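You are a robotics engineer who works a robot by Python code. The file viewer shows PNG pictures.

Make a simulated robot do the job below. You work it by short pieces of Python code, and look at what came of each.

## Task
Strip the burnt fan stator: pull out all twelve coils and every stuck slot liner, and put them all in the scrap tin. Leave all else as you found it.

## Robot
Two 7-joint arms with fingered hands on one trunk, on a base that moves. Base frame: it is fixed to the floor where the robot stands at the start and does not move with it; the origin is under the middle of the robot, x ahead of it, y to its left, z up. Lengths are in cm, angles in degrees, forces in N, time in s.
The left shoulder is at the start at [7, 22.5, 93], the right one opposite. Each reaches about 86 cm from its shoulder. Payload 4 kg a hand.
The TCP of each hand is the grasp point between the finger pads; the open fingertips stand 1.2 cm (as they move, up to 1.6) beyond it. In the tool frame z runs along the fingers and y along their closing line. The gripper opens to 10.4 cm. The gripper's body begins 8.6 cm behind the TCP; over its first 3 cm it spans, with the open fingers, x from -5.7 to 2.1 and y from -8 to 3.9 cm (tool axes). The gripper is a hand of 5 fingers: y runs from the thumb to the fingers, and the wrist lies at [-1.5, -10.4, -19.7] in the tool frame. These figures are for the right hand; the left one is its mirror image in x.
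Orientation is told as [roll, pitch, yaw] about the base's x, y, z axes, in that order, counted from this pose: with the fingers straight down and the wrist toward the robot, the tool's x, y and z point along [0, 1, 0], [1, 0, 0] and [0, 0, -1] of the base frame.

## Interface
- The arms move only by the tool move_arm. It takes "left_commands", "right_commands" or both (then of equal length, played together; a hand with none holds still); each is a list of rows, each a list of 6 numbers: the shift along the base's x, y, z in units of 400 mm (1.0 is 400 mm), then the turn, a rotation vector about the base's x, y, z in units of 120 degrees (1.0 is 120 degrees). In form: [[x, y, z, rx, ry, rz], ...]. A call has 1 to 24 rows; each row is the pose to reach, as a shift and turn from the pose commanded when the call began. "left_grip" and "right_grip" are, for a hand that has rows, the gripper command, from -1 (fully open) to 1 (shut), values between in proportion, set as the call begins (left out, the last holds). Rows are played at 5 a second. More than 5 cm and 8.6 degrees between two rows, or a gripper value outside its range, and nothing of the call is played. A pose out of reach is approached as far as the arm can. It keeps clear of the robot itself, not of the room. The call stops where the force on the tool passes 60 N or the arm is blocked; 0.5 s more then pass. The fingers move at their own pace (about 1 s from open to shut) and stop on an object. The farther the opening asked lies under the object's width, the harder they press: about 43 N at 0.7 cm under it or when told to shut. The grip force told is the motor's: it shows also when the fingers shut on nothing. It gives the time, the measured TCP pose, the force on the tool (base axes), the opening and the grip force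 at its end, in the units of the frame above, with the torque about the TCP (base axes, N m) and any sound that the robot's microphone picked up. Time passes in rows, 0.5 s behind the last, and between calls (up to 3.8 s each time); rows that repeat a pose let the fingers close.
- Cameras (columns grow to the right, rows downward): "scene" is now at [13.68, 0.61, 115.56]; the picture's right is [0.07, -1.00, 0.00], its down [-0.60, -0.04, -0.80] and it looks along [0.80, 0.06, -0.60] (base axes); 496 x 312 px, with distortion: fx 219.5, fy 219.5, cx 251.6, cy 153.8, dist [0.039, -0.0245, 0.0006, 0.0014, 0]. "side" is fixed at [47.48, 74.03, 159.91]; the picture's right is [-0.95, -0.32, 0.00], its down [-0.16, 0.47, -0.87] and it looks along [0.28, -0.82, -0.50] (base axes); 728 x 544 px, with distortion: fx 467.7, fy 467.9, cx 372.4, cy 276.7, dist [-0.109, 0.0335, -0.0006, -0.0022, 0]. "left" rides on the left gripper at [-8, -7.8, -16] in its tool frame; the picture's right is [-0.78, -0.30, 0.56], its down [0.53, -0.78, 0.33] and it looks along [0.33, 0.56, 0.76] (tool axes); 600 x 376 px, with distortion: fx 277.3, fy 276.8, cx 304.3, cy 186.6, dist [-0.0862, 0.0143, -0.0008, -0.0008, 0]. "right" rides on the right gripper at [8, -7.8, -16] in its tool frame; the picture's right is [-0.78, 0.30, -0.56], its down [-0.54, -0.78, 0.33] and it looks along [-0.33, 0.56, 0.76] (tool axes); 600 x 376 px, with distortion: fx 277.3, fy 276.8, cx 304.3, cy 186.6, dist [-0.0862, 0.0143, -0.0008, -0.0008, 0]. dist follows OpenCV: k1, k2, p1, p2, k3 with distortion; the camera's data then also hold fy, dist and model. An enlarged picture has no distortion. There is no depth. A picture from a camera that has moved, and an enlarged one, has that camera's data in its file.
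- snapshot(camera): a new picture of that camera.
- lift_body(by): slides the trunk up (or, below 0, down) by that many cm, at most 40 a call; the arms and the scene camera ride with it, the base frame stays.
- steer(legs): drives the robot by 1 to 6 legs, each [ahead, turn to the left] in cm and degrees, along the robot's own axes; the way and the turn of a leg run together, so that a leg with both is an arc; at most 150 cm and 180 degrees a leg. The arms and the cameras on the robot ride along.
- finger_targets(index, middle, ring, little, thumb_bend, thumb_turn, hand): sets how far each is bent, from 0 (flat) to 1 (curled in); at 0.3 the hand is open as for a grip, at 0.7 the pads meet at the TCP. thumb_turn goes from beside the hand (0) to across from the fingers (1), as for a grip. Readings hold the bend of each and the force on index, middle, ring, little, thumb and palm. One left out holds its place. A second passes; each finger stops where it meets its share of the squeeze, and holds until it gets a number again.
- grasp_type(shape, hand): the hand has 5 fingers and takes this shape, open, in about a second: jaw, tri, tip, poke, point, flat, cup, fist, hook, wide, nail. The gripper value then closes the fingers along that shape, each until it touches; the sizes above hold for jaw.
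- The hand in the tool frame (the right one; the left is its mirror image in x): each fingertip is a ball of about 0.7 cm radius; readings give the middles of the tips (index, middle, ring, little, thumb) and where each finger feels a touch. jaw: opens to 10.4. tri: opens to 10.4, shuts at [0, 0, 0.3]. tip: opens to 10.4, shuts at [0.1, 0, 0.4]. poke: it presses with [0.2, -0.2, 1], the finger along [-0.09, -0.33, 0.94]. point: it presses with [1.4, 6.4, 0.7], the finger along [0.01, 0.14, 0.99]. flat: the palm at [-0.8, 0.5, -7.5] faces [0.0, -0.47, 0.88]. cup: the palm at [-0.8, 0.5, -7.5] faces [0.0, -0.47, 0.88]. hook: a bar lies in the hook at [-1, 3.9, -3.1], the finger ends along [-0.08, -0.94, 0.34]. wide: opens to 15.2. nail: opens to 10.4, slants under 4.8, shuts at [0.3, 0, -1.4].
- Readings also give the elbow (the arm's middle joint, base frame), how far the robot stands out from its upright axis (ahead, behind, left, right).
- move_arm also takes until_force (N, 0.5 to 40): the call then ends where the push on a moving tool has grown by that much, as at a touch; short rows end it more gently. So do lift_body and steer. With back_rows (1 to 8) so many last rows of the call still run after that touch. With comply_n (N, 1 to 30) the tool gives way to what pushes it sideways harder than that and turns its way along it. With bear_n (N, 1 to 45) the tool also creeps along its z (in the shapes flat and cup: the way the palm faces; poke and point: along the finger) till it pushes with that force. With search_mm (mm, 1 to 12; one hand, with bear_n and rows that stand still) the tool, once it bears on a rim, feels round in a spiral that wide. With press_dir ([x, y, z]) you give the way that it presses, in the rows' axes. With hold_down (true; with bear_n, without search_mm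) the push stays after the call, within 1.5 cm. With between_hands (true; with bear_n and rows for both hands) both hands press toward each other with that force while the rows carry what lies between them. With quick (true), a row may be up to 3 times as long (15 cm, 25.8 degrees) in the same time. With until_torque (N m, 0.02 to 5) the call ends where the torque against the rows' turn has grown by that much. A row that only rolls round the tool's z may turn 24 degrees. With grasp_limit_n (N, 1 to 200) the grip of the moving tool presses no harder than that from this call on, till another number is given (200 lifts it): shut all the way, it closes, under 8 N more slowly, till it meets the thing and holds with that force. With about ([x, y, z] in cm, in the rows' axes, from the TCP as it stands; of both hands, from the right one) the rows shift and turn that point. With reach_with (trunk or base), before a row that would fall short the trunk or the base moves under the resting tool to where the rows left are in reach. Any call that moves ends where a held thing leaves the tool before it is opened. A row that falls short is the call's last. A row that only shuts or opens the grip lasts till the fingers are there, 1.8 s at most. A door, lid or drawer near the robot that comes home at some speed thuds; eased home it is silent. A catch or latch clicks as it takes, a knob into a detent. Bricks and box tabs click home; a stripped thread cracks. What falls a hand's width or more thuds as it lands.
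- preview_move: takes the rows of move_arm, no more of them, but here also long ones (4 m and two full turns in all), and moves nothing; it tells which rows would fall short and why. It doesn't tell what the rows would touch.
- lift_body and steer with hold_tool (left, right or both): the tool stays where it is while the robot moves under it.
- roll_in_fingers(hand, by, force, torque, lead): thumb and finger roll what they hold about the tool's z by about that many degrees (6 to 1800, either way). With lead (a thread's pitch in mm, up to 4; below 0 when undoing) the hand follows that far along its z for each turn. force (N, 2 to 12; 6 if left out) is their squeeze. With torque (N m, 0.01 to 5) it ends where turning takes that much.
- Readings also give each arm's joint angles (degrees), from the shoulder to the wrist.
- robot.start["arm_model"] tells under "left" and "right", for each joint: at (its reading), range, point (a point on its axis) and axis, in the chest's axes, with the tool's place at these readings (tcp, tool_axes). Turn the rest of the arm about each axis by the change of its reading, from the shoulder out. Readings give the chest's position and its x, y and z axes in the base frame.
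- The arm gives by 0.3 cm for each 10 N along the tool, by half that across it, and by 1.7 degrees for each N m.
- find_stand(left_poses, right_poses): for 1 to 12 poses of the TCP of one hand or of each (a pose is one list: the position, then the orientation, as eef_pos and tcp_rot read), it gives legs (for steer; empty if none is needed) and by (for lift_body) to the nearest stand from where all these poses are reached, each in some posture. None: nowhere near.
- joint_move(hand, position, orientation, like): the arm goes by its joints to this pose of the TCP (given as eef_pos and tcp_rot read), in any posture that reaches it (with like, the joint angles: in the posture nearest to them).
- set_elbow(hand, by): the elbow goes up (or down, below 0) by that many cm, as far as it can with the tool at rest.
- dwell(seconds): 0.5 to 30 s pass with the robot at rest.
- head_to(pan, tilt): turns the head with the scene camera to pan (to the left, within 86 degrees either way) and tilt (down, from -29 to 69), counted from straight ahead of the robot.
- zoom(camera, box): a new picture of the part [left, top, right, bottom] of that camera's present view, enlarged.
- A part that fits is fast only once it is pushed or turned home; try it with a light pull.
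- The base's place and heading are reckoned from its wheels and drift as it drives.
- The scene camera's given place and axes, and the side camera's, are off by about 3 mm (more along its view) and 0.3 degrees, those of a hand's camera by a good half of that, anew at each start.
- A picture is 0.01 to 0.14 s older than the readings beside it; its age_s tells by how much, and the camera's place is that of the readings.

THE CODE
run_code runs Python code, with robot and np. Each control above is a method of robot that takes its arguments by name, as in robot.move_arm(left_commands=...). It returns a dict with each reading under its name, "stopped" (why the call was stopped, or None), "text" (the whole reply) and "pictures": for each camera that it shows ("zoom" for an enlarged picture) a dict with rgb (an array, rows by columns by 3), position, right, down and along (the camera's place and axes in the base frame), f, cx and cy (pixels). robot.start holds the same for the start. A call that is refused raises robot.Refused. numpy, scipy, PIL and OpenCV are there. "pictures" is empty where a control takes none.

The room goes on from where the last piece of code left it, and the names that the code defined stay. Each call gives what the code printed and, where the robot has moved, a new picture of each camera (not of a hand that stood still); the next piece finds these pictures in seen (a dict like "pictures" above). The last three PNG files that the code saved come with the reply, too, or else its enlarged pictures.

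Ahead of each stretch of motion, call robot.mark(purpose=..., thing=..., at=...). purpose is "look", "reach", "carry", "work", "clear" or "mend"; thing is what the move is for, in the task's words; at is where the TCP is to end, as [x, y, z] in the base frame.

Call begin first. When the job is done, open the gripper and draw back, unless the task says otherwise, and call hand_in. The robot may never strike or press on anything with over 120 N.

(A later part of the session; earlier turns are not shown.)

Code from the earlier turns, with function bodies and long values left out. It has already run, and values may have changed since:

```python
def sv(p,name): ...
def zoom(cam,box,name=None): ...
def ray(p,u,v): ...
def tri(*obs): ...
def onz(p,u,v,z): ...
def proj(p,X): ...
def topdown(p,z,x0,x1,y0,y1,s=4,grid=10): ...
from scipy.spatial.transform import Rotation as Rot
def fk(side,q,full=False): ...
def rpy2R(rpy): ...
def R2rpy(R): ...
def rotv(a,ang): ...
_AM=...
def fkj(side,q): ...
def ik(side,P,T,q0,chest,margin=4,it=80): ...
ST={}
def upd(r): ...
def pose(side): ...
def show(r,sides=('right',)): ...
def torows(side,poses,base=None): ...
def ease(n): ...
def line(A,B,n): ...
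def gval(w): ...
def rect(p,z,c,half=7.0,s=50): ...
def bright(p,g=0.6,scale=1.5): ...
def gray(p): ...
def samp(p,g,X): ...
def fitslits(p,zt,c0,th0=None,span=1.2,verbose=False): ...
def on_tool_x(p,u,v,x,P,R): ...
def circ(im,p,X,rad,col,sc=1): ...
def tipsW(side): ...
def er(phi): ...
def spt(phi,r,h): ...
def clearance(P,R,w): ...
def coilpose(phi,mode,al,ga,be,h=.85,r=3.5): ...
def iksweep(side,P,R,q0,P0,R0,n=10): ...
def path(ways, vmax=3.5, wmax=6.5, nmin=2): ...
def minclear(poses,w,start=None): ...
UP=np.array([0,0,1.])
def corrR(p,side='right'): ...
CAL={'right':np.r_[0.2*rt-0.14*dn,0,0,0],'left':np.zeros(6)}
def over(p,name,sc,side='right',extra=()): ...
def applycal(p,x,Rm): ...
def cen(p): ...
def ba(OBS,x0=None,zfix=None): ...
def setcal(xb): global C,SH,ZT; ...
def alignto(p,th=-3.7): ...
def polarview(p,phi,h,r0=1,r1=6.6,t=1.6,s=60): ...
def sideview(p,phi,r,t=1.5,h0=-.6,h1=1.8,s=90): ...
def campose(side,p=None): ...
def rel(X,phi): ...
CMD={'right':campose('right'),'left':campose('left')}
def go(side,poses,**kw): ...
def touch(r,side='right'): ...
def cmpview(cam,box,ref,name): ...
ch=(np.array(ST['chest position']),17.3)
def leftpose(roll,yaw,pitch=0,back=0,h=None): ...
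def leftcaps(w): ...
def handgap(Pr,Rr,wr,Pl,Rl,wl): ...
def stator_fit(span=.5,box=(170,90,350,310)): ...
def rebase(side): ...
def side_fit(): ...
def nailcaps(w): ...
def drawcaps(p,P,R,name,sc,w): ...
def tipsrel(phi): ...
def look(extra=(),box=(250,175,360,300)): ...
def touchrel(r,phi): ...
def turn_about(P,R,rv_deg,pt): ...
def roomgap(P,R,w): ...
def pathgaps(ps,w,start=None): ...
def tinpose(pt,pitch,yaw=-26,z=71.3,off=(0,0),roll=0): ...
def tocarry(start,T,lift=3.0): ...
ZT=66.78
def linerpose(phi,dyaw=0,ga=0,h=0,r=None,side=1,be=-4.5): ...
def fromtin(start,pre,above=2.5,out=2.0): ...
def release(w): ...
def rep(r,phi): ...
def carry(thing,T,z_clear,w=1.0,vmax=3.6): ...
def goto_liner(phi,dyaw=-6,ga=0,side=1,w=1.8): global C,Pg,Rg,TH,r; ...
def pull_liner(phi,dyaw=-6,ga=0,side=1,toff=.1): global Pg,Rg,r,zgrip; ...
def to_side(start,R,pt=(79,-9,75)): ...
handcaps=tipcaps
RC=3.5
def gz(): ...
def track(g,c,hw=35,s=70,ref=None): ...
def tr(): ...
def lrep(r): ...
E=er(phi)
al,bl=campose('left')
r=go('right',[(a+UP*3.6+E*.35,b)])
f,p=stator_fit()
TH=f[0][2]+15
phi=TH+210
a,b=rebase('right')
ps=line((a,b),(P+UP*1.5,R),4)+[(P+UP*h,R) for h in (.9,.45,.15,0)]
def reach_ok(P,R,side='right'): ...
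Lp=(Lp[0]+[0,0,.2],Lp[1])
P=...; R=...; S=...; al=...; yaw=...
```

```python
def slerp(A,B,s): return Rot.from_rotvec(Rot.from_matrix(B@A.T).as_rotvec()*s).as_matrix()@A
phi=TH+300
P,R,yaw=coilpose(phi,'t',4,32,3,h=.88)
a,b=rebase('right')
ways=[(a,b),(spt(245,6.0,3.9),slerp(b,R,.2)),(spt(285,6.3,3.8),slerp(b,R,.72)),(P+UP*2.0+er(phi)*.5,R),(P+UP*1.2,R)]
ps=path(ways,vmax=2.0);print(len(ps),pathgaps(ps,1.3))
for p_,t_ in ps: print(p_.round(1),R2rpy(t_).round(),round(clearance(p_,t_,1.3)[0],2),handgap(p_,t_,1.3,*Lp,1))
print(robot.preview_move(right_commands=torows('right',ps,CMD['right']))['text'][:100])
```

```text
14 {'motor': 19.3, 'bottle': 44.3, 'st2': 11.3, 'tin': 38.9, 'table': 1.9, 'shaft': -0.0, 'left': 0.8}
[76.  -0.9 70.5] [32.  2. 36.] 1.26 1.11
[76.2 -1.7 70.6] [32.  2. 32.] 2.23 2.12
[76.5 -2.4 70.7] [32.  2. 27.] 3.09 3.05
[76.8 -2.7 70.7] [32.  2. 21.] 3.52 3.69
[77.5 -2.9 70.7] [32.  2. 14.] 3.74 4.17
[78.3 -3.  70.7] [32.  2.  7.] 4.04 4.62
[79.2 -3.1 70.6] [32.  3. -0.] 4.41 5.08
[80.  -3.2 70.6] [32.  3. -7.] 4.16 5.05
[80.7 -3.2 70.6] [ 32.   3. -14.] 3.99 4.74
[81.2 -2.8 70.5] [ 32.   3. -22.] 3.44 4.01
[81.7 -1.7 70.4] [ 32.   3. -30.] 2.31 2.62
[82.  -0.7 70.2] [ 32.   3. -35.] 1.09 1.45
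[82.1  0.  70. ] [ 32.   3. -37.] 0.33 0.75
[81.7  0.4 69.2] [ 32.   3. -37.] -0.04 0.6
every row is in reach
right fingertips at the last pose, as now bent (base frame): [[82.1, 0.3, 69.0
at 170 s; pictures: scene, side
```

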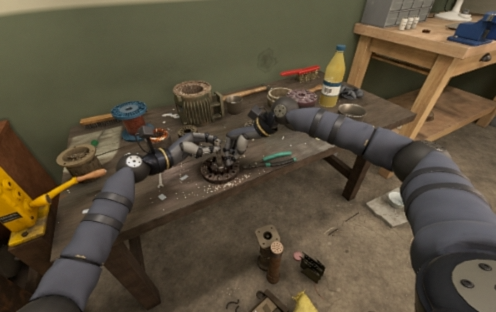

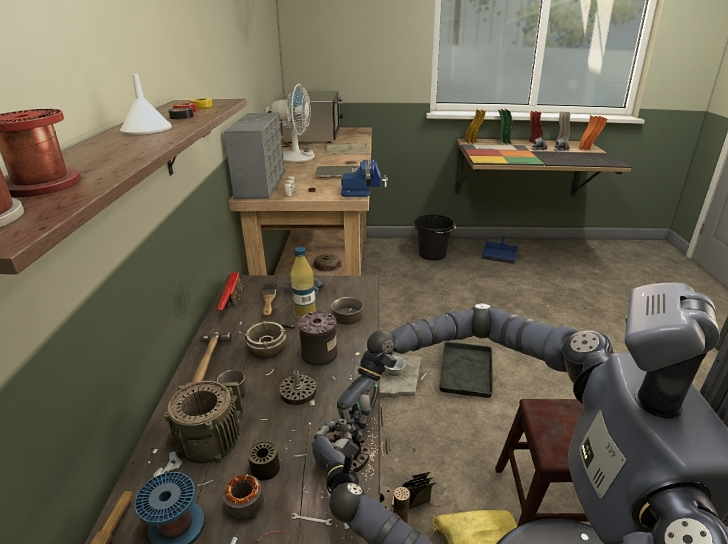

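```python
ways=[(a,b),(spt(245,5.2,3.7),slerp(b,R,.2)),(spt(285,5.2,3.5),slerp(b,R,.72)),(P+UP*1.9+er(phi)*.45,R),(P+UP*1.25+er(phi)*.12,R)]
ps=path(ways,vmax=2.0);print(len(ps),pathgaps(ps,1.3))
robot.mark(purpose='reach',thing='coil',at=list(P))
r=go('right',ps,grip=gval(1.3));rep(r,phi)
f,p=stator_fit();print(f)
look([spt(phi,RC,1.15)])
```

```text
14 {'motor': 20.0, 'bottle': 44.4, 'st2': 11.2, 'tin': 39.0, 'table': 1.9, 'shaft': 0.0, 'left': 0.8}
t 174.2 tcp [81.88, 0.21, 69.03] F(r,t,z) [0.7, -0.8, -0.1] w 1.26 gf 0.0 ff [0.0, 0.0] tips [[5.2, 0.18, 1.97], [2.58, -0.11, 2.16]] touch None [] 
(array([79.212,  2.752,  4.088]), 4, 0.003)
at 174 s; pictures: scene, right, side, a.png
```

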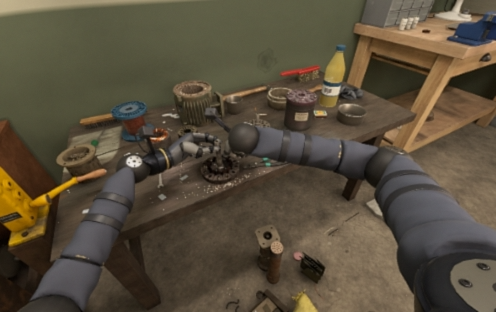

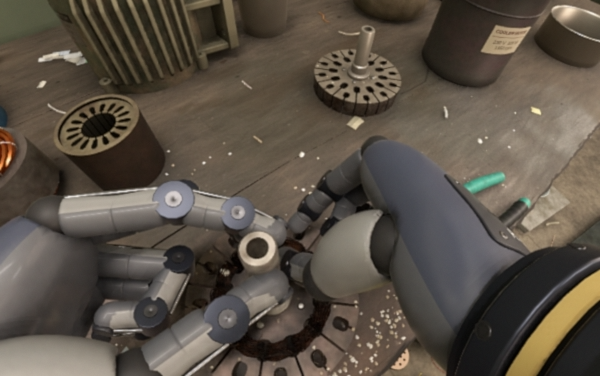

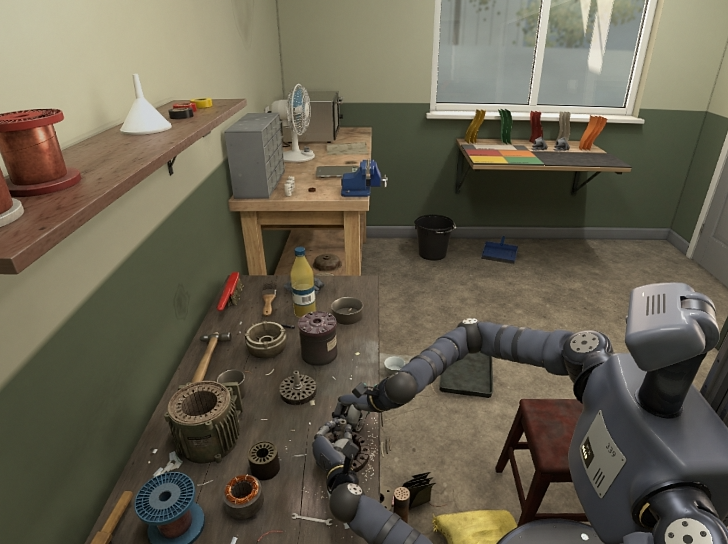

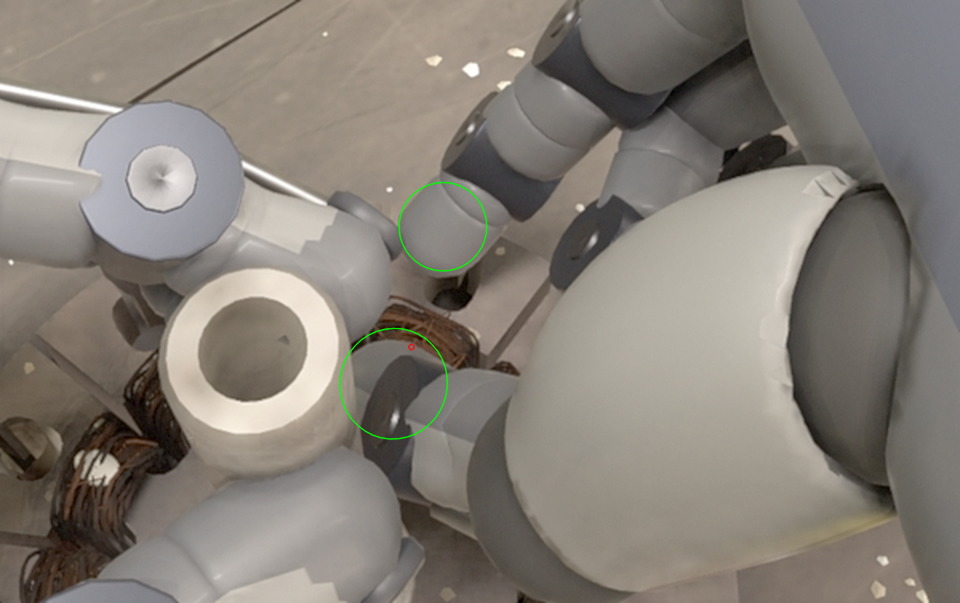

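```python
C=f[0][:2].copy();TH=f[0][2]+15;phi=TH+300;E=er(phi);T_=er(phi+90)
a,b=rebase('right');tp=np.array(tipsrel(phi));print(tp)
d=E*(3.47-tp[:,0].mean())-T_*tp[:,1].mean();dz=tp[:,2].mean()-.98
r=go('right',[(a+d,b),(a+d-UP*dz*.3,b),(a+d-UP*dz*.65,b),(a+d-UP*dz*.9,b),(a+d-UP*dz,b)],until_force=5);rep(r,phi)
look([spt(phi,RC,1.15)])
```

```text
[[ 5.08  0.22  1.97]
 [ 2.46 -0.08  2.16]]
t 175.5 tcp [81.53, 0.33, 68.01] F(r,t,z) [0.3, -0.4, 2.6] w 1.27 gf 0.0 ff [0.2, 1.6] tips [[4.61, 0.16, 0.71], [2.0, -0.15, 0.91]] touch [[1.68, -0.28, -0.05]] []
at 176 s; pictures: scene, right, side, a.png
```

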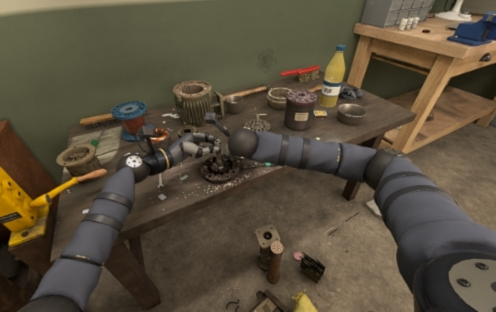

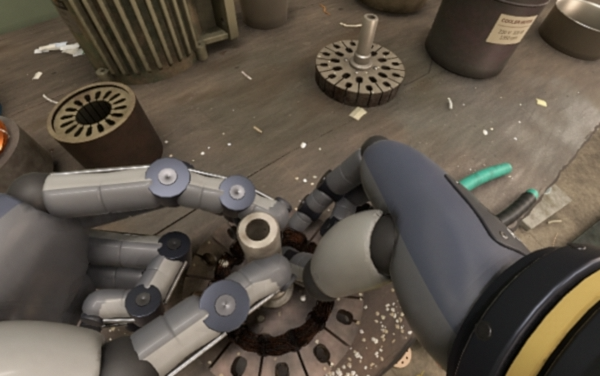

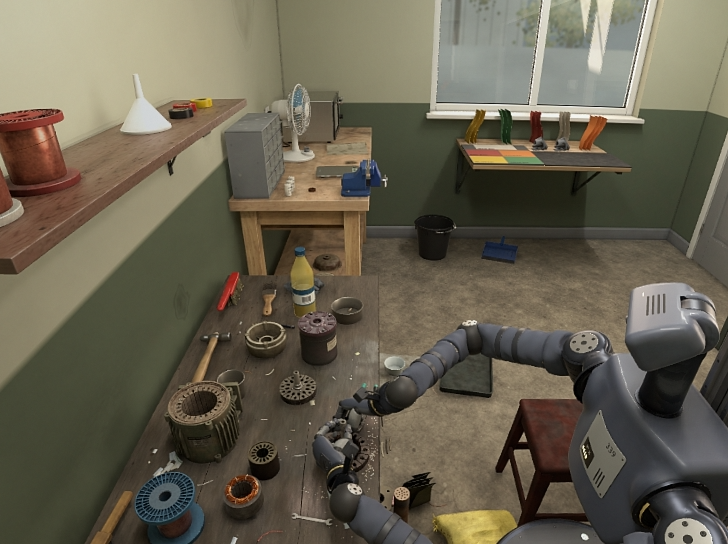

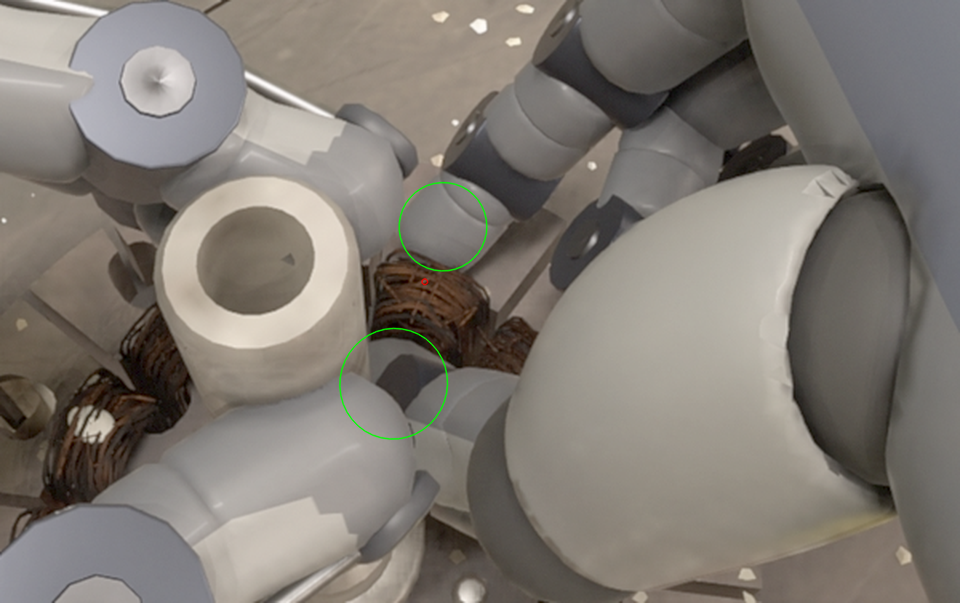

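```python
a,b=rebase('right')
robot.mark(purpose='work',thing='coil',at=list(a))
r=go('right',[(a+E*.15+UP*.12,b)]*4,grip=1,grasp_limit_n=7);rep(r,phi)
for k in range(3):
    a,b=CMD['right']
    r=go('right',[(a-T_*.3,b)]*3);rep(r,phi);print('    ',r['right_fingertips'][::4])
```

```text
t 176.8 tcp [81.6, 0.35, 67.96] F(r,t,z) [-0.9, 0.5, 0.1] w 0.58 gf 7.0 ff [6.0, 6.8] tips [[4.46, 0.04, 1.11], [2.6, -0.15, 1.11]] touch [[4.17, 0.06, 1.07], [3.13, -0.19, 1.22]] [] 
t 177.6 tcp [81.56, 0.19, 68.14] F(r,t,z) [0.2, 4.3, -0.0] w 0.58 gf 7.0 ff [6.1, 5.9] tips [[4.55, 0.18, 0.91], [2.54, -0.11, 1.15]] touch [[4.02, 0.22, 0.93], [3.08, -0.03, 1.2]] [] 
     [[0.1, 1.0, 0.45], [0.05, -1.04, 0.25]]
t 178.3 tcp [81.43, -0.04, 68.04] F(r,t,z) [-0.4, 5.7, 0.3] w 0.58 gf 7.4 ff [5.8, 6.0] tips [[4.4, -0.32, 0.85], [2.58, -0.37, 1.06]] touch [[4.0, -0.33, 0.88], [3.07, -0.34, 1.12]] [] 
     [[0.06, 0.85, 0.39], [0.19, -0.98, 0.34]]
t 179.0 tcp [81.11, -0.43, 68.23] F(r,t,z) [-0.2, 3.4, 0.1] w 0.5 gf 6.5 ff [5.7, 7.2] tips [[4.4, -0.45, 1.15], [2.73, -0.72, 1.23]] touch [[3.92, -0.55, 1.04], [2.9, -0.8, 1.06]] [] 
     [[0.27, 0.86, 0.38], [0.13, -0.83, 0.31]]
at 179 s; pictures: scene, right, side
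```

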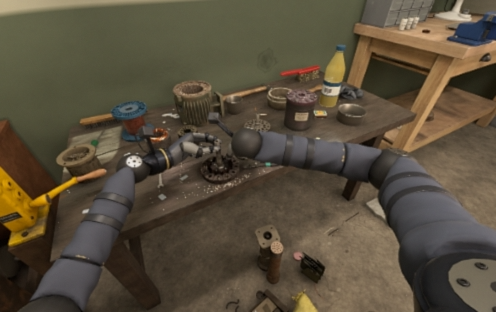

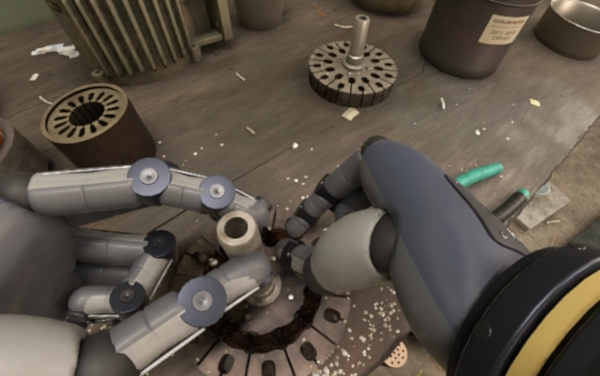

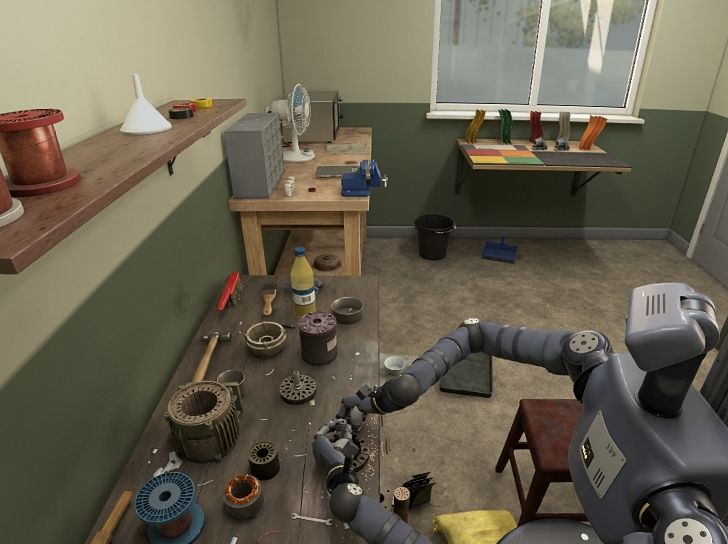

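```python
a,b=rebase('right')
d=T_*.62-E*.03
r=go('right',[(a+d*.5,b),(a+d,b),(a+d-UP*.15,b)],grip=gval(1.15));rep(r,phi)
a,b=rebase('right')
r=go('right',[(a,b)]*2,bear_n=6,press_dir=[0,0,-1]);rep(r,phi)
f,p=stator_fit();print(f)
```

```text
t 180.1 tcp [81.41, -0.01, 68.02] F(r,t,z) [0.3, -0.2, -0.8] w 0.87 gf 0.0 ff [0.1, 0.1] tips [[4.62, 0.05, 0.81], [2.21, -0.27, 1.12]] touch None [] 
t 181.0 tcp [81.38, 0.02, 67.64] F(r,t,z) [-0.2, -0.4, 2.8] w 0.96 gf 0.0 ff [0.2, 5.4] tips [[4.89, 0.05, 0.74], [2.33, -0.12, 1.0]] touch [[2.13, -0.13, 0.16]] [] 
(array([79.25 ,  2.889,  3.87 ]), 4, 0.008)
at 181 s; pictures: scene, right, side, 810_zoom.png
```

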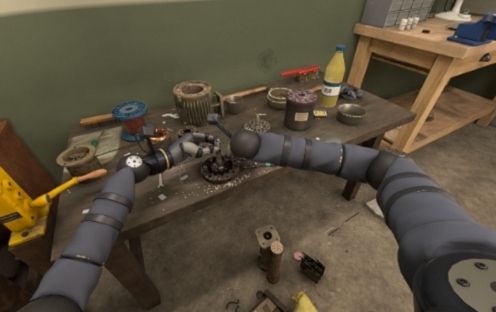

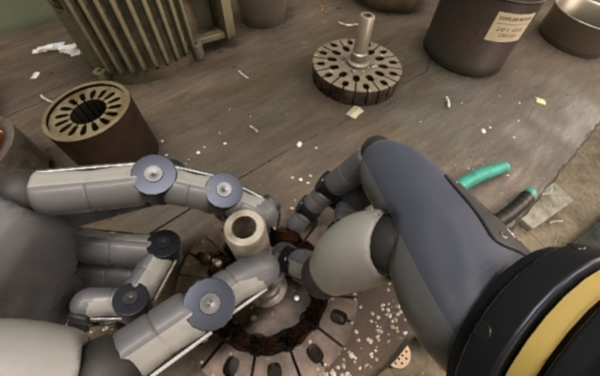

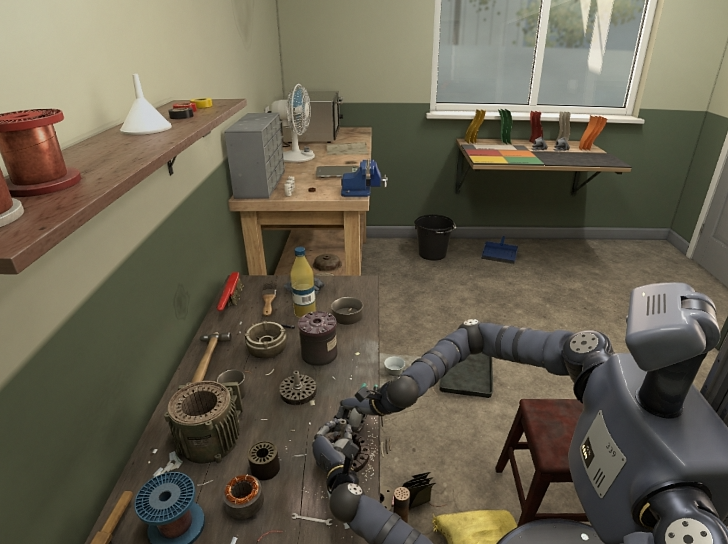

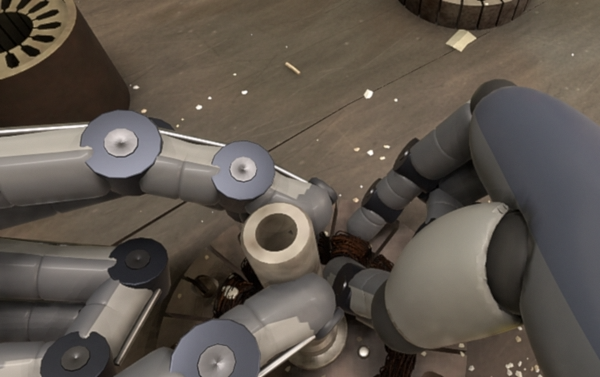

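```python
a,b=rebase('right')
robot.mark(purpose='work',thing='coil',at=list(a+UP*2.5))
r=go('right',[(a,b)]*3,grip=1,grasp_limit_n=200,bear_n=8,press_dir=[0,0,-1]);Fm=rep(r,phi);print('    ',r['right_fingertips'][::4],r['right_ft_torque'])
a,b=rebase('right')
steps=[.7,.45,.35,.25,.2,.2,.2,.2]
for k,s in enumerate(steps):
    a,b=CMD['right']
    Fh=Fm[:2]*(1 if abs(Fm[:2]).max()>1.5 else 0)
    r=go('right',[(a+UP*s+np.r_[Fh*.02,0],b)]*2);Fm=rep(r,phi);print('    ',r['right_fingertips'][::4],r['right_ft_torque'],r['left_wrist_force'])
    if r['stopped'] or 'heard' in r['text']: break
```

```text
t 182.5 tcp [81.48, 0.24, 67.91] F(r,t,z) [-3.0, -0.7, 7.8] w 0.17 gf 42.9 ff [34.9, 35.7] tips [[4.44, 0.03, 0.75], [2.6, -0.22, 1.21]] touch [[4.46, -0.06, 0.25], [2.97, -0.15, 1.17]] [] 
     [[0.13, 1.15, 0.56], [0.24, -0.72, 0.17]] [-0.31, -0.36, -0.11]
t 183.2 tcp [81.23, 0.12, 67.95] F(r,t,z) [-3.1, 2.8, -2.9] w 0.21 gf 43.3 ff [31.8, 32.6] tips [[4.51, 0.14, 0.64], [2.68, -0.07, 1.09]] touch [[4.52, 0.13, 0.13], [3.17, -0.25, 1.18]] [] 
     [[0.12, 1.21, 0.58], [0.25, -0.64, 0.22]] [-0.2, -0.25, -0.09] [-2.7, -4.0, 20.7]
t 183.7 tcp [81.19, 0.16, 67.98] F(r,t,z) [-3.0, 2.1, -8.2] w 0.21 gf 42.9 ff [29.9, 31.7] tips [[4.37, -0.15, 0.68], [2.75, -0.29, 1.13]] touch [[4.38, -0.02, 0.18], [3.06, -0.25, 1.19]] [] 
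     [[0.0, 1.25, 0.47], [0.18, -0.4, 0.14]] [-0.2, -0.19, -0.09] [-4.2, -2.9, 22.2]
t 184.8 tcp [81.55, 0.14, 68.62] F(r,t,z) [0.3, -0.0, 0.6] w 0.0 gf 38.1 ff [0.0, 0.0] tips [[4.06, 0.02, 1.56], [2.94, -0.25, 1.86]] touch None [] stopped in row 2 (right hand): the held thing left the tool; the commanded pose is now the measured one
     [[0.11, 0.63, 0.49], [0.07, -0.52, 0.19]] [0.01, 0.0, -0.01] [0.4, -6.4, 3.4]
at 185 s; pictures: scene, right, left, side
```

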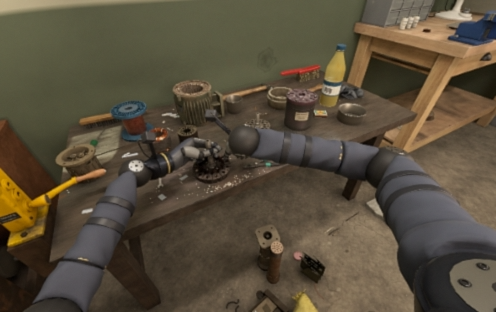

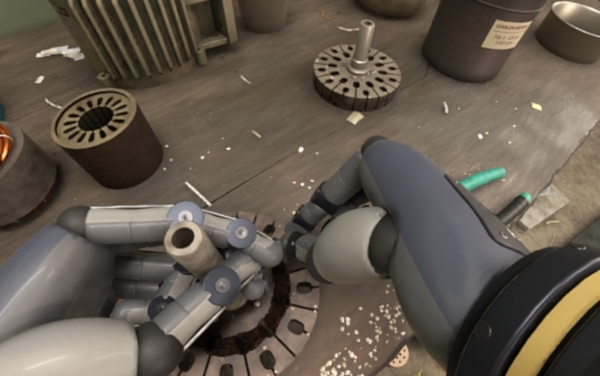

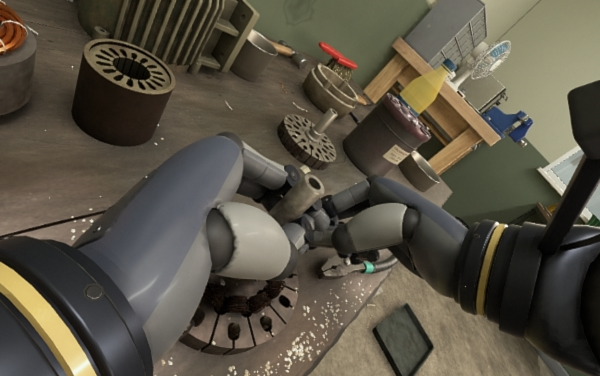

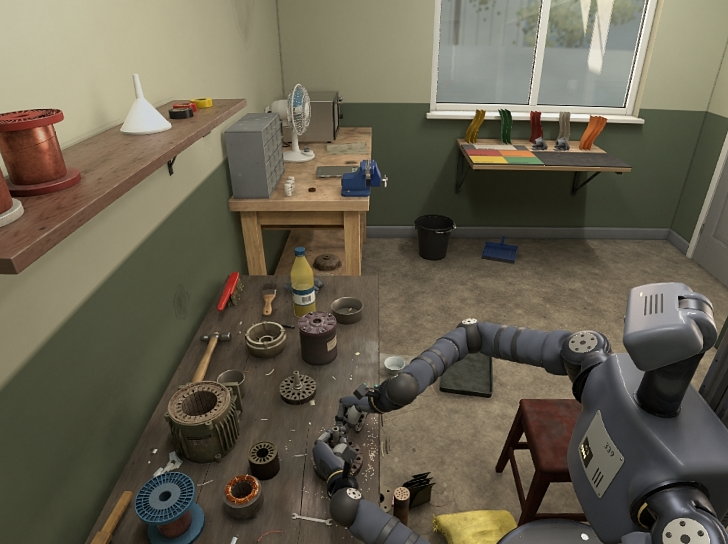

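```python
print(r['text'])
p=zoom('right',[140,190,340,376]);bright(p,g=.6,scale=1.6).save('a.png')
p=zoom('left',[170,150,400,365]);bright(p,g=.6,scale=1.6).save('b.png')
p=zoom('scene',[175,125,265,195]);bright(p,g=.6,scale=1.6).save('c.png')
```

```text
t: 184.8
left_eef_pos: [78.85, 2.77, 72.81]
left_tcp_rot: [-74.6, -0.1, -5.1]
left_wrist_force: [0.4, -6.4, 3.4]
left_still pressing with: 21
left_ft_torque: [0.07, -0.05, -0.06]
left_grip_width: 0.15
left_grip_force: 43.6
left_shape: tri
left_bend: [0.71, 0.75, 1.0, 1.0, 0.77, 1.0]
left_finger forces: [5.4, 9.0, 0.0, 0.0, 8.6, 0.1]
left_fingertips: [[-1.01, 0.54, 0.26], [0.9, -0.41, -0.5], [2.49, -0.39, -6.47], [3.66, -0.64, -6.97], [-0.12, 0.78, -0.45]]
left_touch: [[-1.08, 1.64, -2.58], [0.61, 1.31, -1.49], -, -, [-0.08, 0.21, -2.39]]
left_joint angles: [51.7, -2.7, -39.7, 54.7, 92.3, -45.4, 16.0]
left_elbow: [39.92, 30.74, 73.54]
right_eef_pos: [81.55, 0.14, 68.62]
right_tcp_rot: [32.3, 3.1, -36.8]
right_wrist_force: [0.2, -0.2, 0.6]
right_ft_torque: [0.01, 0.0, -0.01]
right_grip_width: 0.0
right_grip_force: 38.1
right_shape: tip
right_bend: [0.67, 0.93, 0.95, 0.97, 0.7, 1.0]
right_finger forces: [0.0, 0.0, 0.0, 0.0, 0.0, 0.0]
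right_fingertips: [[0.11, 0.63, 0.49], [-0.89, -0.37, -4.71], [-2.43, -0.61, -5.6], [-3.67, -0.89, -6.14], [0.07, -0.52, 0.19]]
right_joint angles: [63.1, 45.8, -68.3, 104.0, -150.0, 80.9, -59.1]
right_elbow: [54.86, -31.81, 82.43]
right joints allow a turn about the tool's z of: [300.0, -160.0]
trunk travel left (down, up): [-42.3, 51.7]
robot x, y, heading: [13.72, 2.0, 17.3]
stands out: [69.6, 27.0, 30.8, 52.5]
chest position: [13.88, 1.99, 92.69]
chest axes: [[0.955, 0.2966, 0.0004], [-0.2966, 0.955, 0.0007], [-0.0001, -0.0008, 1.0]]
head pan, tilt: [-28.0, 40.0]
stops so far: 1
stopped in row 2 (right hand): the held thing left the tool; the commanded pose is now the measured one
at 185 s; pictures: a.png, b.png, c.png
```

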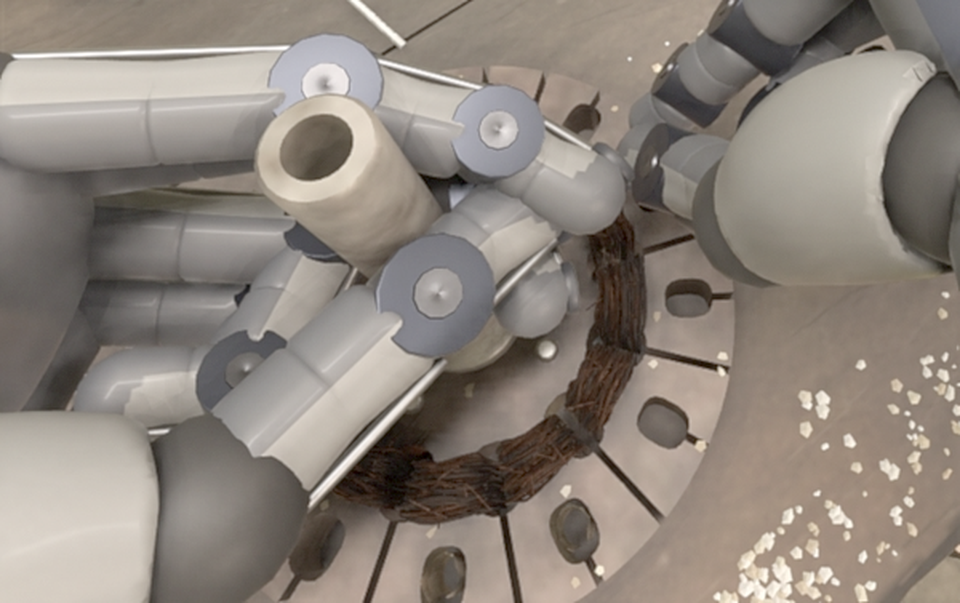

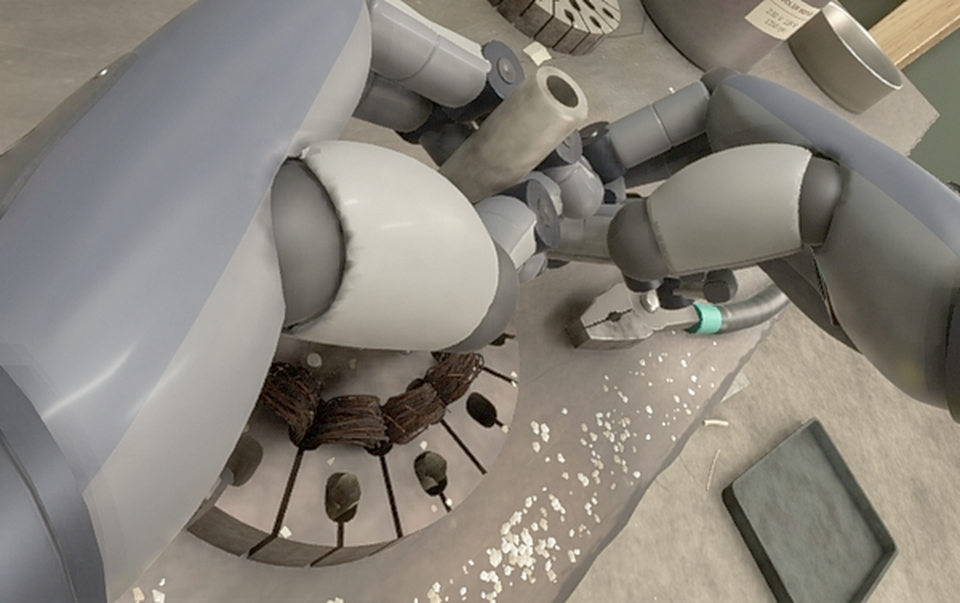

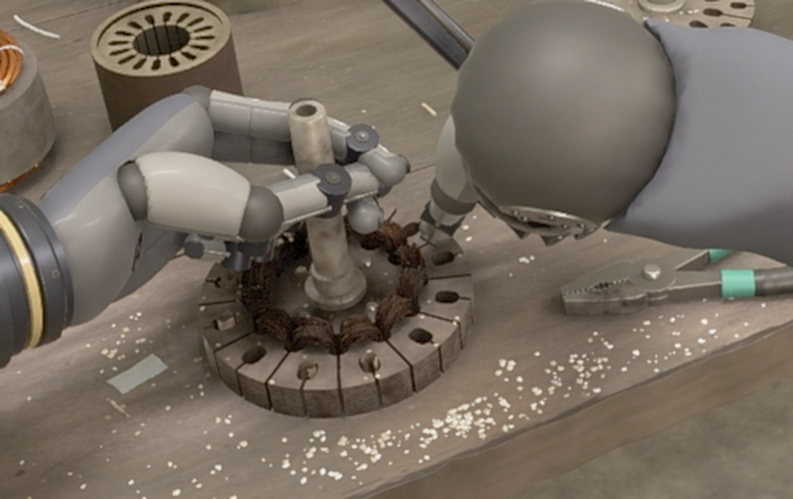

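```python
a,b=campose('right');p=applycal(zoom('right',[140,190,340,376]),CAL['right'],b)
for c0 in ([78.8,5.2],[79.3,5.2],[78.8,4.8]):
    for th0 in (0,8):
        print(c0,th0,fitslits(p,ZT,np.array(c0),th0,.7))
```

```text
[78.8, 5.2] 0 (array([79.453,  5.125, -1.588]), 2, 0.001)
[78.8, 5.2] 8 (array([79.078,  5.896,  9.121]), 5, 0.055)
[79.3, 5.2] 0 (array([79.98 ,  5.432, -1.38 ]), 9, 0.002)
[79.3, 5.2] 8 (array([79.078,  5.896,  9.121]), 5, 0.055)
[78.8, 4.8] 0 (array([79.453,  5.125, -1.588]), 2, 0.001)
[78.8, 4.8] 8 (array([78.373,  3.047,  0.35 ]), 3, 0.0)
at 185 s; pictures: 832_zoom.png
```

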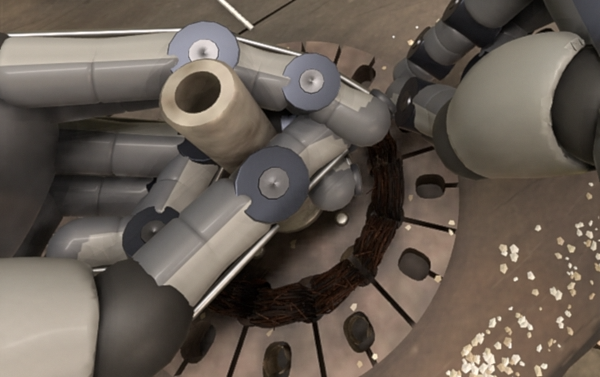

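```python
C=np.array([79.98,5.43]);TH=13.62
print(ch,{s:_AM[s]['rg'].tolist() for s in _AM})
p=robot.snapshot(camera='scene')['pictures']['scene']
# table front edge from the scene picture
pz=zoom('scene',[100,110,400,260]);bright(pz,g=.7,scale=1.6).save('a.png');print(pz['rgb'].shape)
ql=np.array(ST['left_joint angles']);qr=np.array(ST['right_joint angles'])
rng=np.random.default_rng(0)
def allik(side,P,R,n=40,margin=4):
    out=[];rg=_AM[side]['rg']
    for k in range(n):
        q0=rng.uniform(rg[:,0],rg[:,1]);q0[:4]=np.array(ST[side+'_joint angles'])[:4]+rng.normal(0,12,4)
        q,e,pts=ik(side,P,R,q0,ch,margin=margin,it=120)
        if e<.1 and not any(np.abs(q[4:]-o[0][4:]).max()<50 for o in out): out.append((q,pts))
    return out
for yaw in (-120,-90,-60,-30,0,30,60,90,120,150):
    R=rpy2R([0,0,yaw]);P=spt(0,0,9.0)
    print(yaw,[q.round().astype(int).tolist() for q,_ in allik('left',P,R,16)])
```

```text
(array([13.83,  2.05, 92.87]), 17.3) {'left': [[-66.0, 170.0], [-23.0, 147.0], [-147.0, 147.0], [2.0, 144.0], [-164.0, 164.0], [-115.0, 115.0], [-172.0, 172.0]], 'right': [[-66.0, 170.0], [-23.0, 147.0], [-147.0, 147.0], [2.0, 144.0], [-164.0, 164.0], [-115.0, 115.0], [-172.0, 172.0]]}
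(312, 496, 3)
-120 []
-90 []
-60 [[81, -19, -39, 27, 61, -76, -42], [102, -17, -128, 27, 160, -56, -50], [83, -17, -47, 27, -111, 74, 139]]
-30 [[94, -6, -93, 51, 89, -54, 12], [69, -19, -33, 51, 30, -79, -5], [95, -6, -95, 51, -90, 53, -168]]
0 [[70, -19, -45, 54, 19, -84, 33], [101, -11, -105, 54, 79, -59, 55], [89, -10, -83, 54, -123, 70, -130]]
30 []
60 []
90 []
120 []
150 []
at 185 s; pictures: a.png
```

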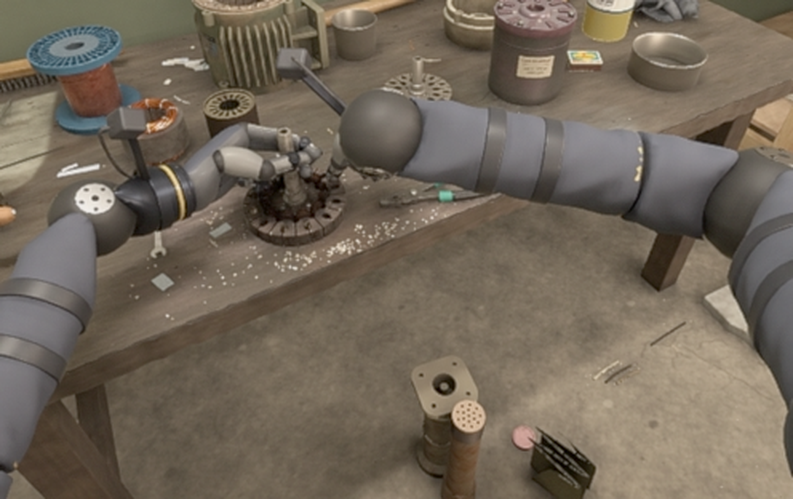

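```python
E1=[onz(pz,u/1.6,v/1.6,64.85) for u,v in ((130,352),(330,268),(500,198),(700,117))];print(np.round(E1,1))
E1=np.array(E1);ed=E1[-1,:2]-E1[0,:2];ed/=np.linalg.norm(ed);en=np.array([-ed[1],ed[0]]);print(ed,en,(C-E1[1,:2])@en)
print([onz(pz,u/1.6,v/1.6,65.6).round(1) for u,v in ((381,203),(415,197),(445,196),(490,195),(440,187))])
def tablegap(P,R,w):
    S,r,_=handcaps(w);W=P+S@R.T;d=(W[:,:2]-E1[1,:2])@en
    return float((np.hypot(np.maximum(-d,0),np.maximum(W[:,2]-64.85,0))-r).min())
def coilgap(P,R,w,phi,gone=()):
    # gap of the hand's parts to the other coils and to the stack's top
    S,r,t=handcaps(w);W=P+S@R.T;best=(9,None)
    for k in range(1,12):
        if k in gone: continue
        f_=phi+30*k;L=np.stack([(W[:,:2]-C)@er(f_)[:2]-3.5,(W[:,:2]-C)@er(f_+90)[:2],W[:,2]-ZT],1)
        d=np.linalg.norm(np.maximum(np.abs(L)-[.48,.7,1.15],0),axis=1)-r
        if d.min()<best[0]: best=(round(float(d.min()),2),k,int(t[d.argmin()]))
    rr=np.hypot(*(W[:,:2]-C).T);d=np.hypot(np.maximum(rr-6.1,0),np.maximum(W[:,2]-ZT,0))-r
    m=~np.isin(t,(0,3));return best,round(float(d[m].min()),2),int(t[m][d[m].argmin()])
for ga in (-50,-60,-70):
    for al in (0,-8,-16):
        P,R,yaw=coilpose(285,'i',al,ga,0,h=.68)
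        print(ga,al,round(yaw),'shaft',round(clearance(P,R,1.1)[0],2),round(clearance(P,R,.3)[0],2),'coils',coilgap(P,R,.3,285),coilgap(P,R,1.1,285)[0],'table',round(tablegap(P,R,1),1))
for f_ in (240,255,270,285,300,315,330):
    P,R,yaw=coilpose(f_,'i',-8,-60,0,h=.68)
    print(f_,round(yaw),round(tablegap(P,R,1),1),[(q.round().astype(int).tolist(),pts[3].round().tolist()) for q,pts in allik('right',P,R,16)])
```

```text
[[ 63.2  21.8  64.8]
 [ 70.    1.8  64.8]
 [ 77.3 -20.   64.8]
 [ 88.6 -54.4  64.8]]
[ 0.31585642 -0.948807  ] [0.948807   0.31585642] 10.558925749282837
[array([78.4, -5.2, 65.6]), array([78.7, -9.5, 65.6]), array([ 78.2, -13.2,  65.6]), array([ 77.3, -18.7,  65.6]), array([ 79.9, -12.9,  65.6])]
-50 0 105 shaft -0.21 -0.21 coils ((0.06, 11, 0), 0.74, 1) (0.27, 10, 1) table 1.9
-50 -8 113 shaft 0.12 0.12 coils ((-0.15, 11, 0), 0.74, 1) (-0.01, 10, 1) table 1.9
-50 -16 121 shaft 0.47 0.47 coils ((-0.39, 11, 0), 0.74, 1) (-0.23, 10, 0) table 1.9
-60 0 105 shaft 0.3 0.57 coils ((-0.25, 10, 1), 0.49, 1) (-0.17, 10, 1) table 1.9
-60 -8 113 shaft 0.56 0.84 coils ((-0.44, 10, 1), 0.49, 1) (-0.38, 10, 1) table 1.9
-60 -16 121 shaft 0.75 1.05 coils ((-0.59, 11, 0), 0.49, 1) (-0.5, 10, 1) table 1.9
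-70 0 105 shaft 0.34 0.61 coils ((-0.68, 10, 1), 0.21, 1) (-0.67, 9, 1) table 1.9
-70 -8 113 shaft 0.58 0.87 coils ((-0.77, 10, 1), 0.21, 1) (-0.76, 10, 1) table 1.9
-70 -16 121 shaft 0.76 1.07 coils ((-0.85, 10, 1), 0.21, 1) (-0.85, 10, 1) table 1.9
240 68 1.9 [([80, 44, -105, 114, 3, -67, 28], [57.0, -31.0, 88.0]), ([28, 29, -38, 114, -4, -66, -24], [46.0, -27.0, 68.0])]
255 83 1.9 [([59, 53, -78, 113, 7, -45, 1], [52.0, -36.0, 82.0])]
270 98 1.9 [([77, 58, -100, 108, 9, -20, 5], [53.0, -38.0, 88.0]), ([64, 58, -83, 108, -158, 22, 165], [52.0, -38.0, 85.0]), ([19, 26, -12, 108, -135, 53, 98], [42.0, -27.0, 65.0]), ([37, 51, -47, 108, 40, -32, -49], [48.0, -37.0, 76.0]), ([109, 46, -143, 108, -33, -26, 66], [56.0, -32.0, 99.0])]
285 113 1.9 [([60, 59, -75, 99, 98, -17, -98], [51.0, -38.0, 84.0]), ([80, 59, -102, 99, -51, 6, 60], [53.0, -38.0, 89.0]), ([92, 57, -119, 99, -147, -5, 162], [54.0, -37.0, 93.0]), ([95, 56, -123, 99, 49, 6, -33], [54.0, -37.0, 94.0]), ([23, 16, 2, 98, 61, -70, -112], [43.0, -22.0, 64.0]), ([84, 58, -108, 98, 149, -5, -139], [53.0, -38.0, 90.0])]
300 128 1.9 [([92, 53, -119, 85, 4, 28, 6], [55.0, -35.0, 93.0]), ([103, 48, -137, 85, -151, -31, 168], [56.0, -33.0, 97.0]), ([66, 56, -80, 85, 141, -33, -144], [53.0, -37.0, 85.0]), ([97, -19, 126, 85, 131, 102, -25], [55.0, 1.0, 95.0]), ([47, 50, -49, 85, -64, 44, 50], [51.0, -36.0, 79.0])]
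315 143 1.9 [([81, 48, -101, 68, -15, 53, 13], [56.0, -33.0, 89.0]), ([43, 32, -21, 68, 101, -79, -141], [52.0, -27.0, 73.0])]
330 158 1.9 [([63, 33, -53, 44, 126, -87, -162], [57.0, -25.0, 81.0]), ([57, 27, -29, 44, -75, 95, 22], [56.0, -23.0, 78.0]), ([80, 36, -100, 44, -16, 78, 6], [59.0, -26.0, 88.0])]
at 185 s; pictures: none, as the robot has not moved
```

```python
p=zoom('side',[90,250,400,544]);bright(p,g=.7,scale=1.7).save('a.png')
p=zoom('side',[275,490,355,544]);bright(p,g=.7,scale=1.5).save('b.png')
p=zoom('scene',[50,90,200,210]);bright(p,g=.7,scale=2).save('c.png')
```

```text
at 185 s; pictures: a.png, b.png, c.png
```

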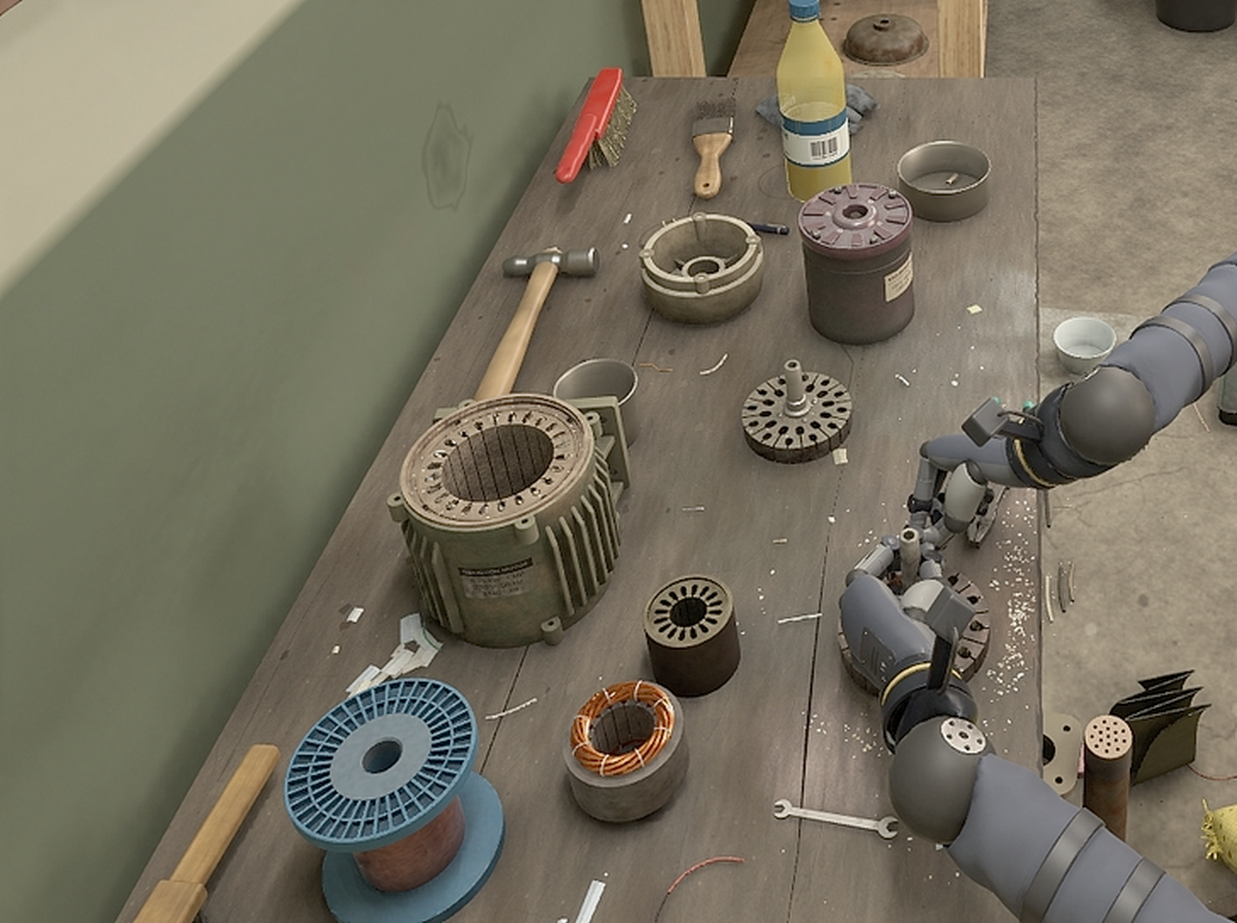

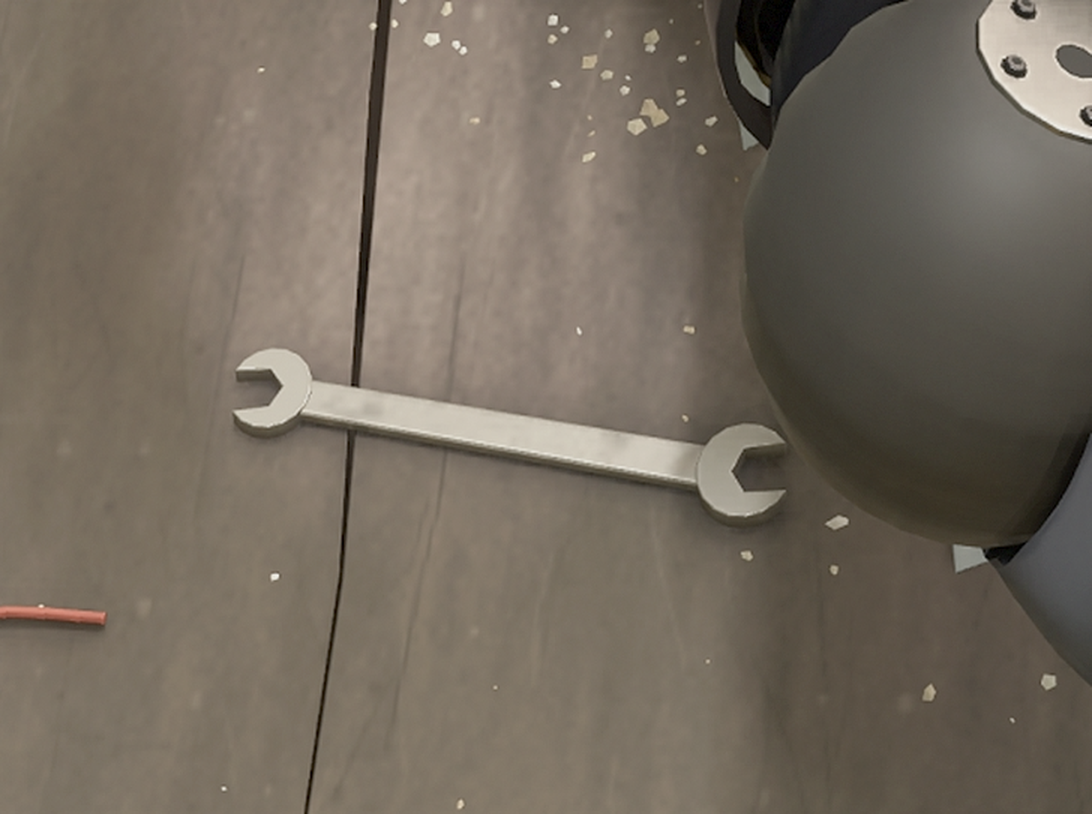

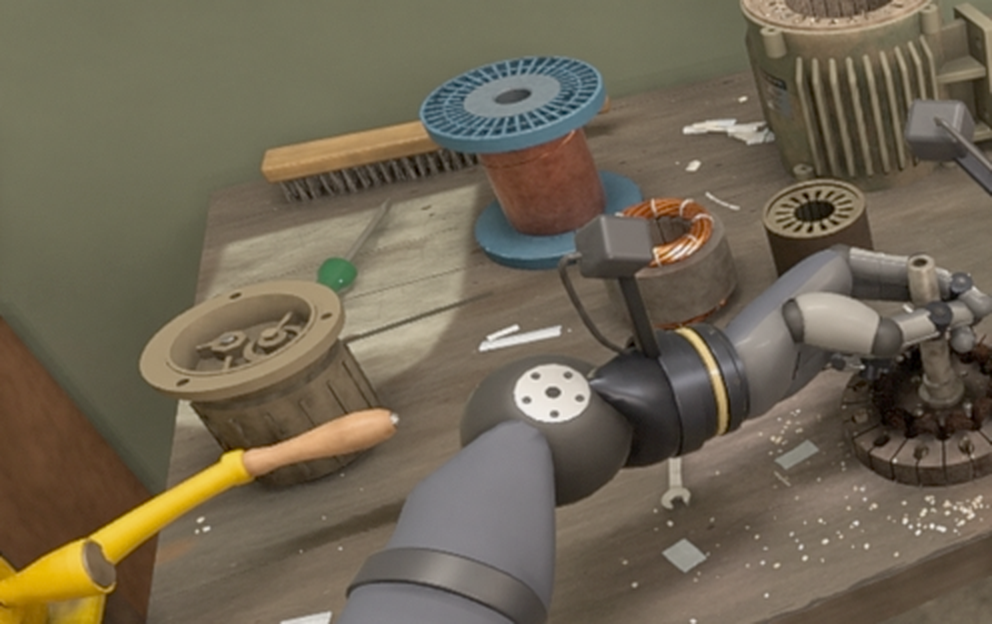

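```python
p=zoom('scene',[85,112,125,142]);bright(p,g=.7,scale=1.8).save('a.png');print(p['rgb'].shape,p['f'])
pp=zoom('scene',[50,90,200,210])
for u,v,z in ((388,203,65.2),(350,258,65.9),(335,275,66.0),(245,320,72),(677,497,65.1)): print(onz(pp,u/2,v/2,z).round(1))
ps_=zoom('side',[275,490,355,544])
for u,v in ((238,395),(785,475),(238,375),(238,415),(785,447),(785,495),(500,405),(500,440)): print(onz(ps_,u/1.5,v/1.5,65.25).round(2))
p=zoom('side',[255,305,315,345]);bright(p,g=.7,scale=1.3).save('b.png')
```

```text
(312, 496, 3) 2300.0
[111.6  46.5  65.2]
[103.2  46.3  65.9]
[101.1  46.5  66. ]
[88.2 44.8 72. ]
[75.8 20.5 65.1]
[83.31 22.82 65.25]
[74.42 21.22 65.25]
[83.47 22.52 65.25]
[83.16 23.12 65.25]
[74.61 20.79 65.25]
[74.3  21.52 65.25]
[79.23 21.62 65.25]
[78.98 22.15 65.25]
at 185 s; pictures: a.png, b.png
```

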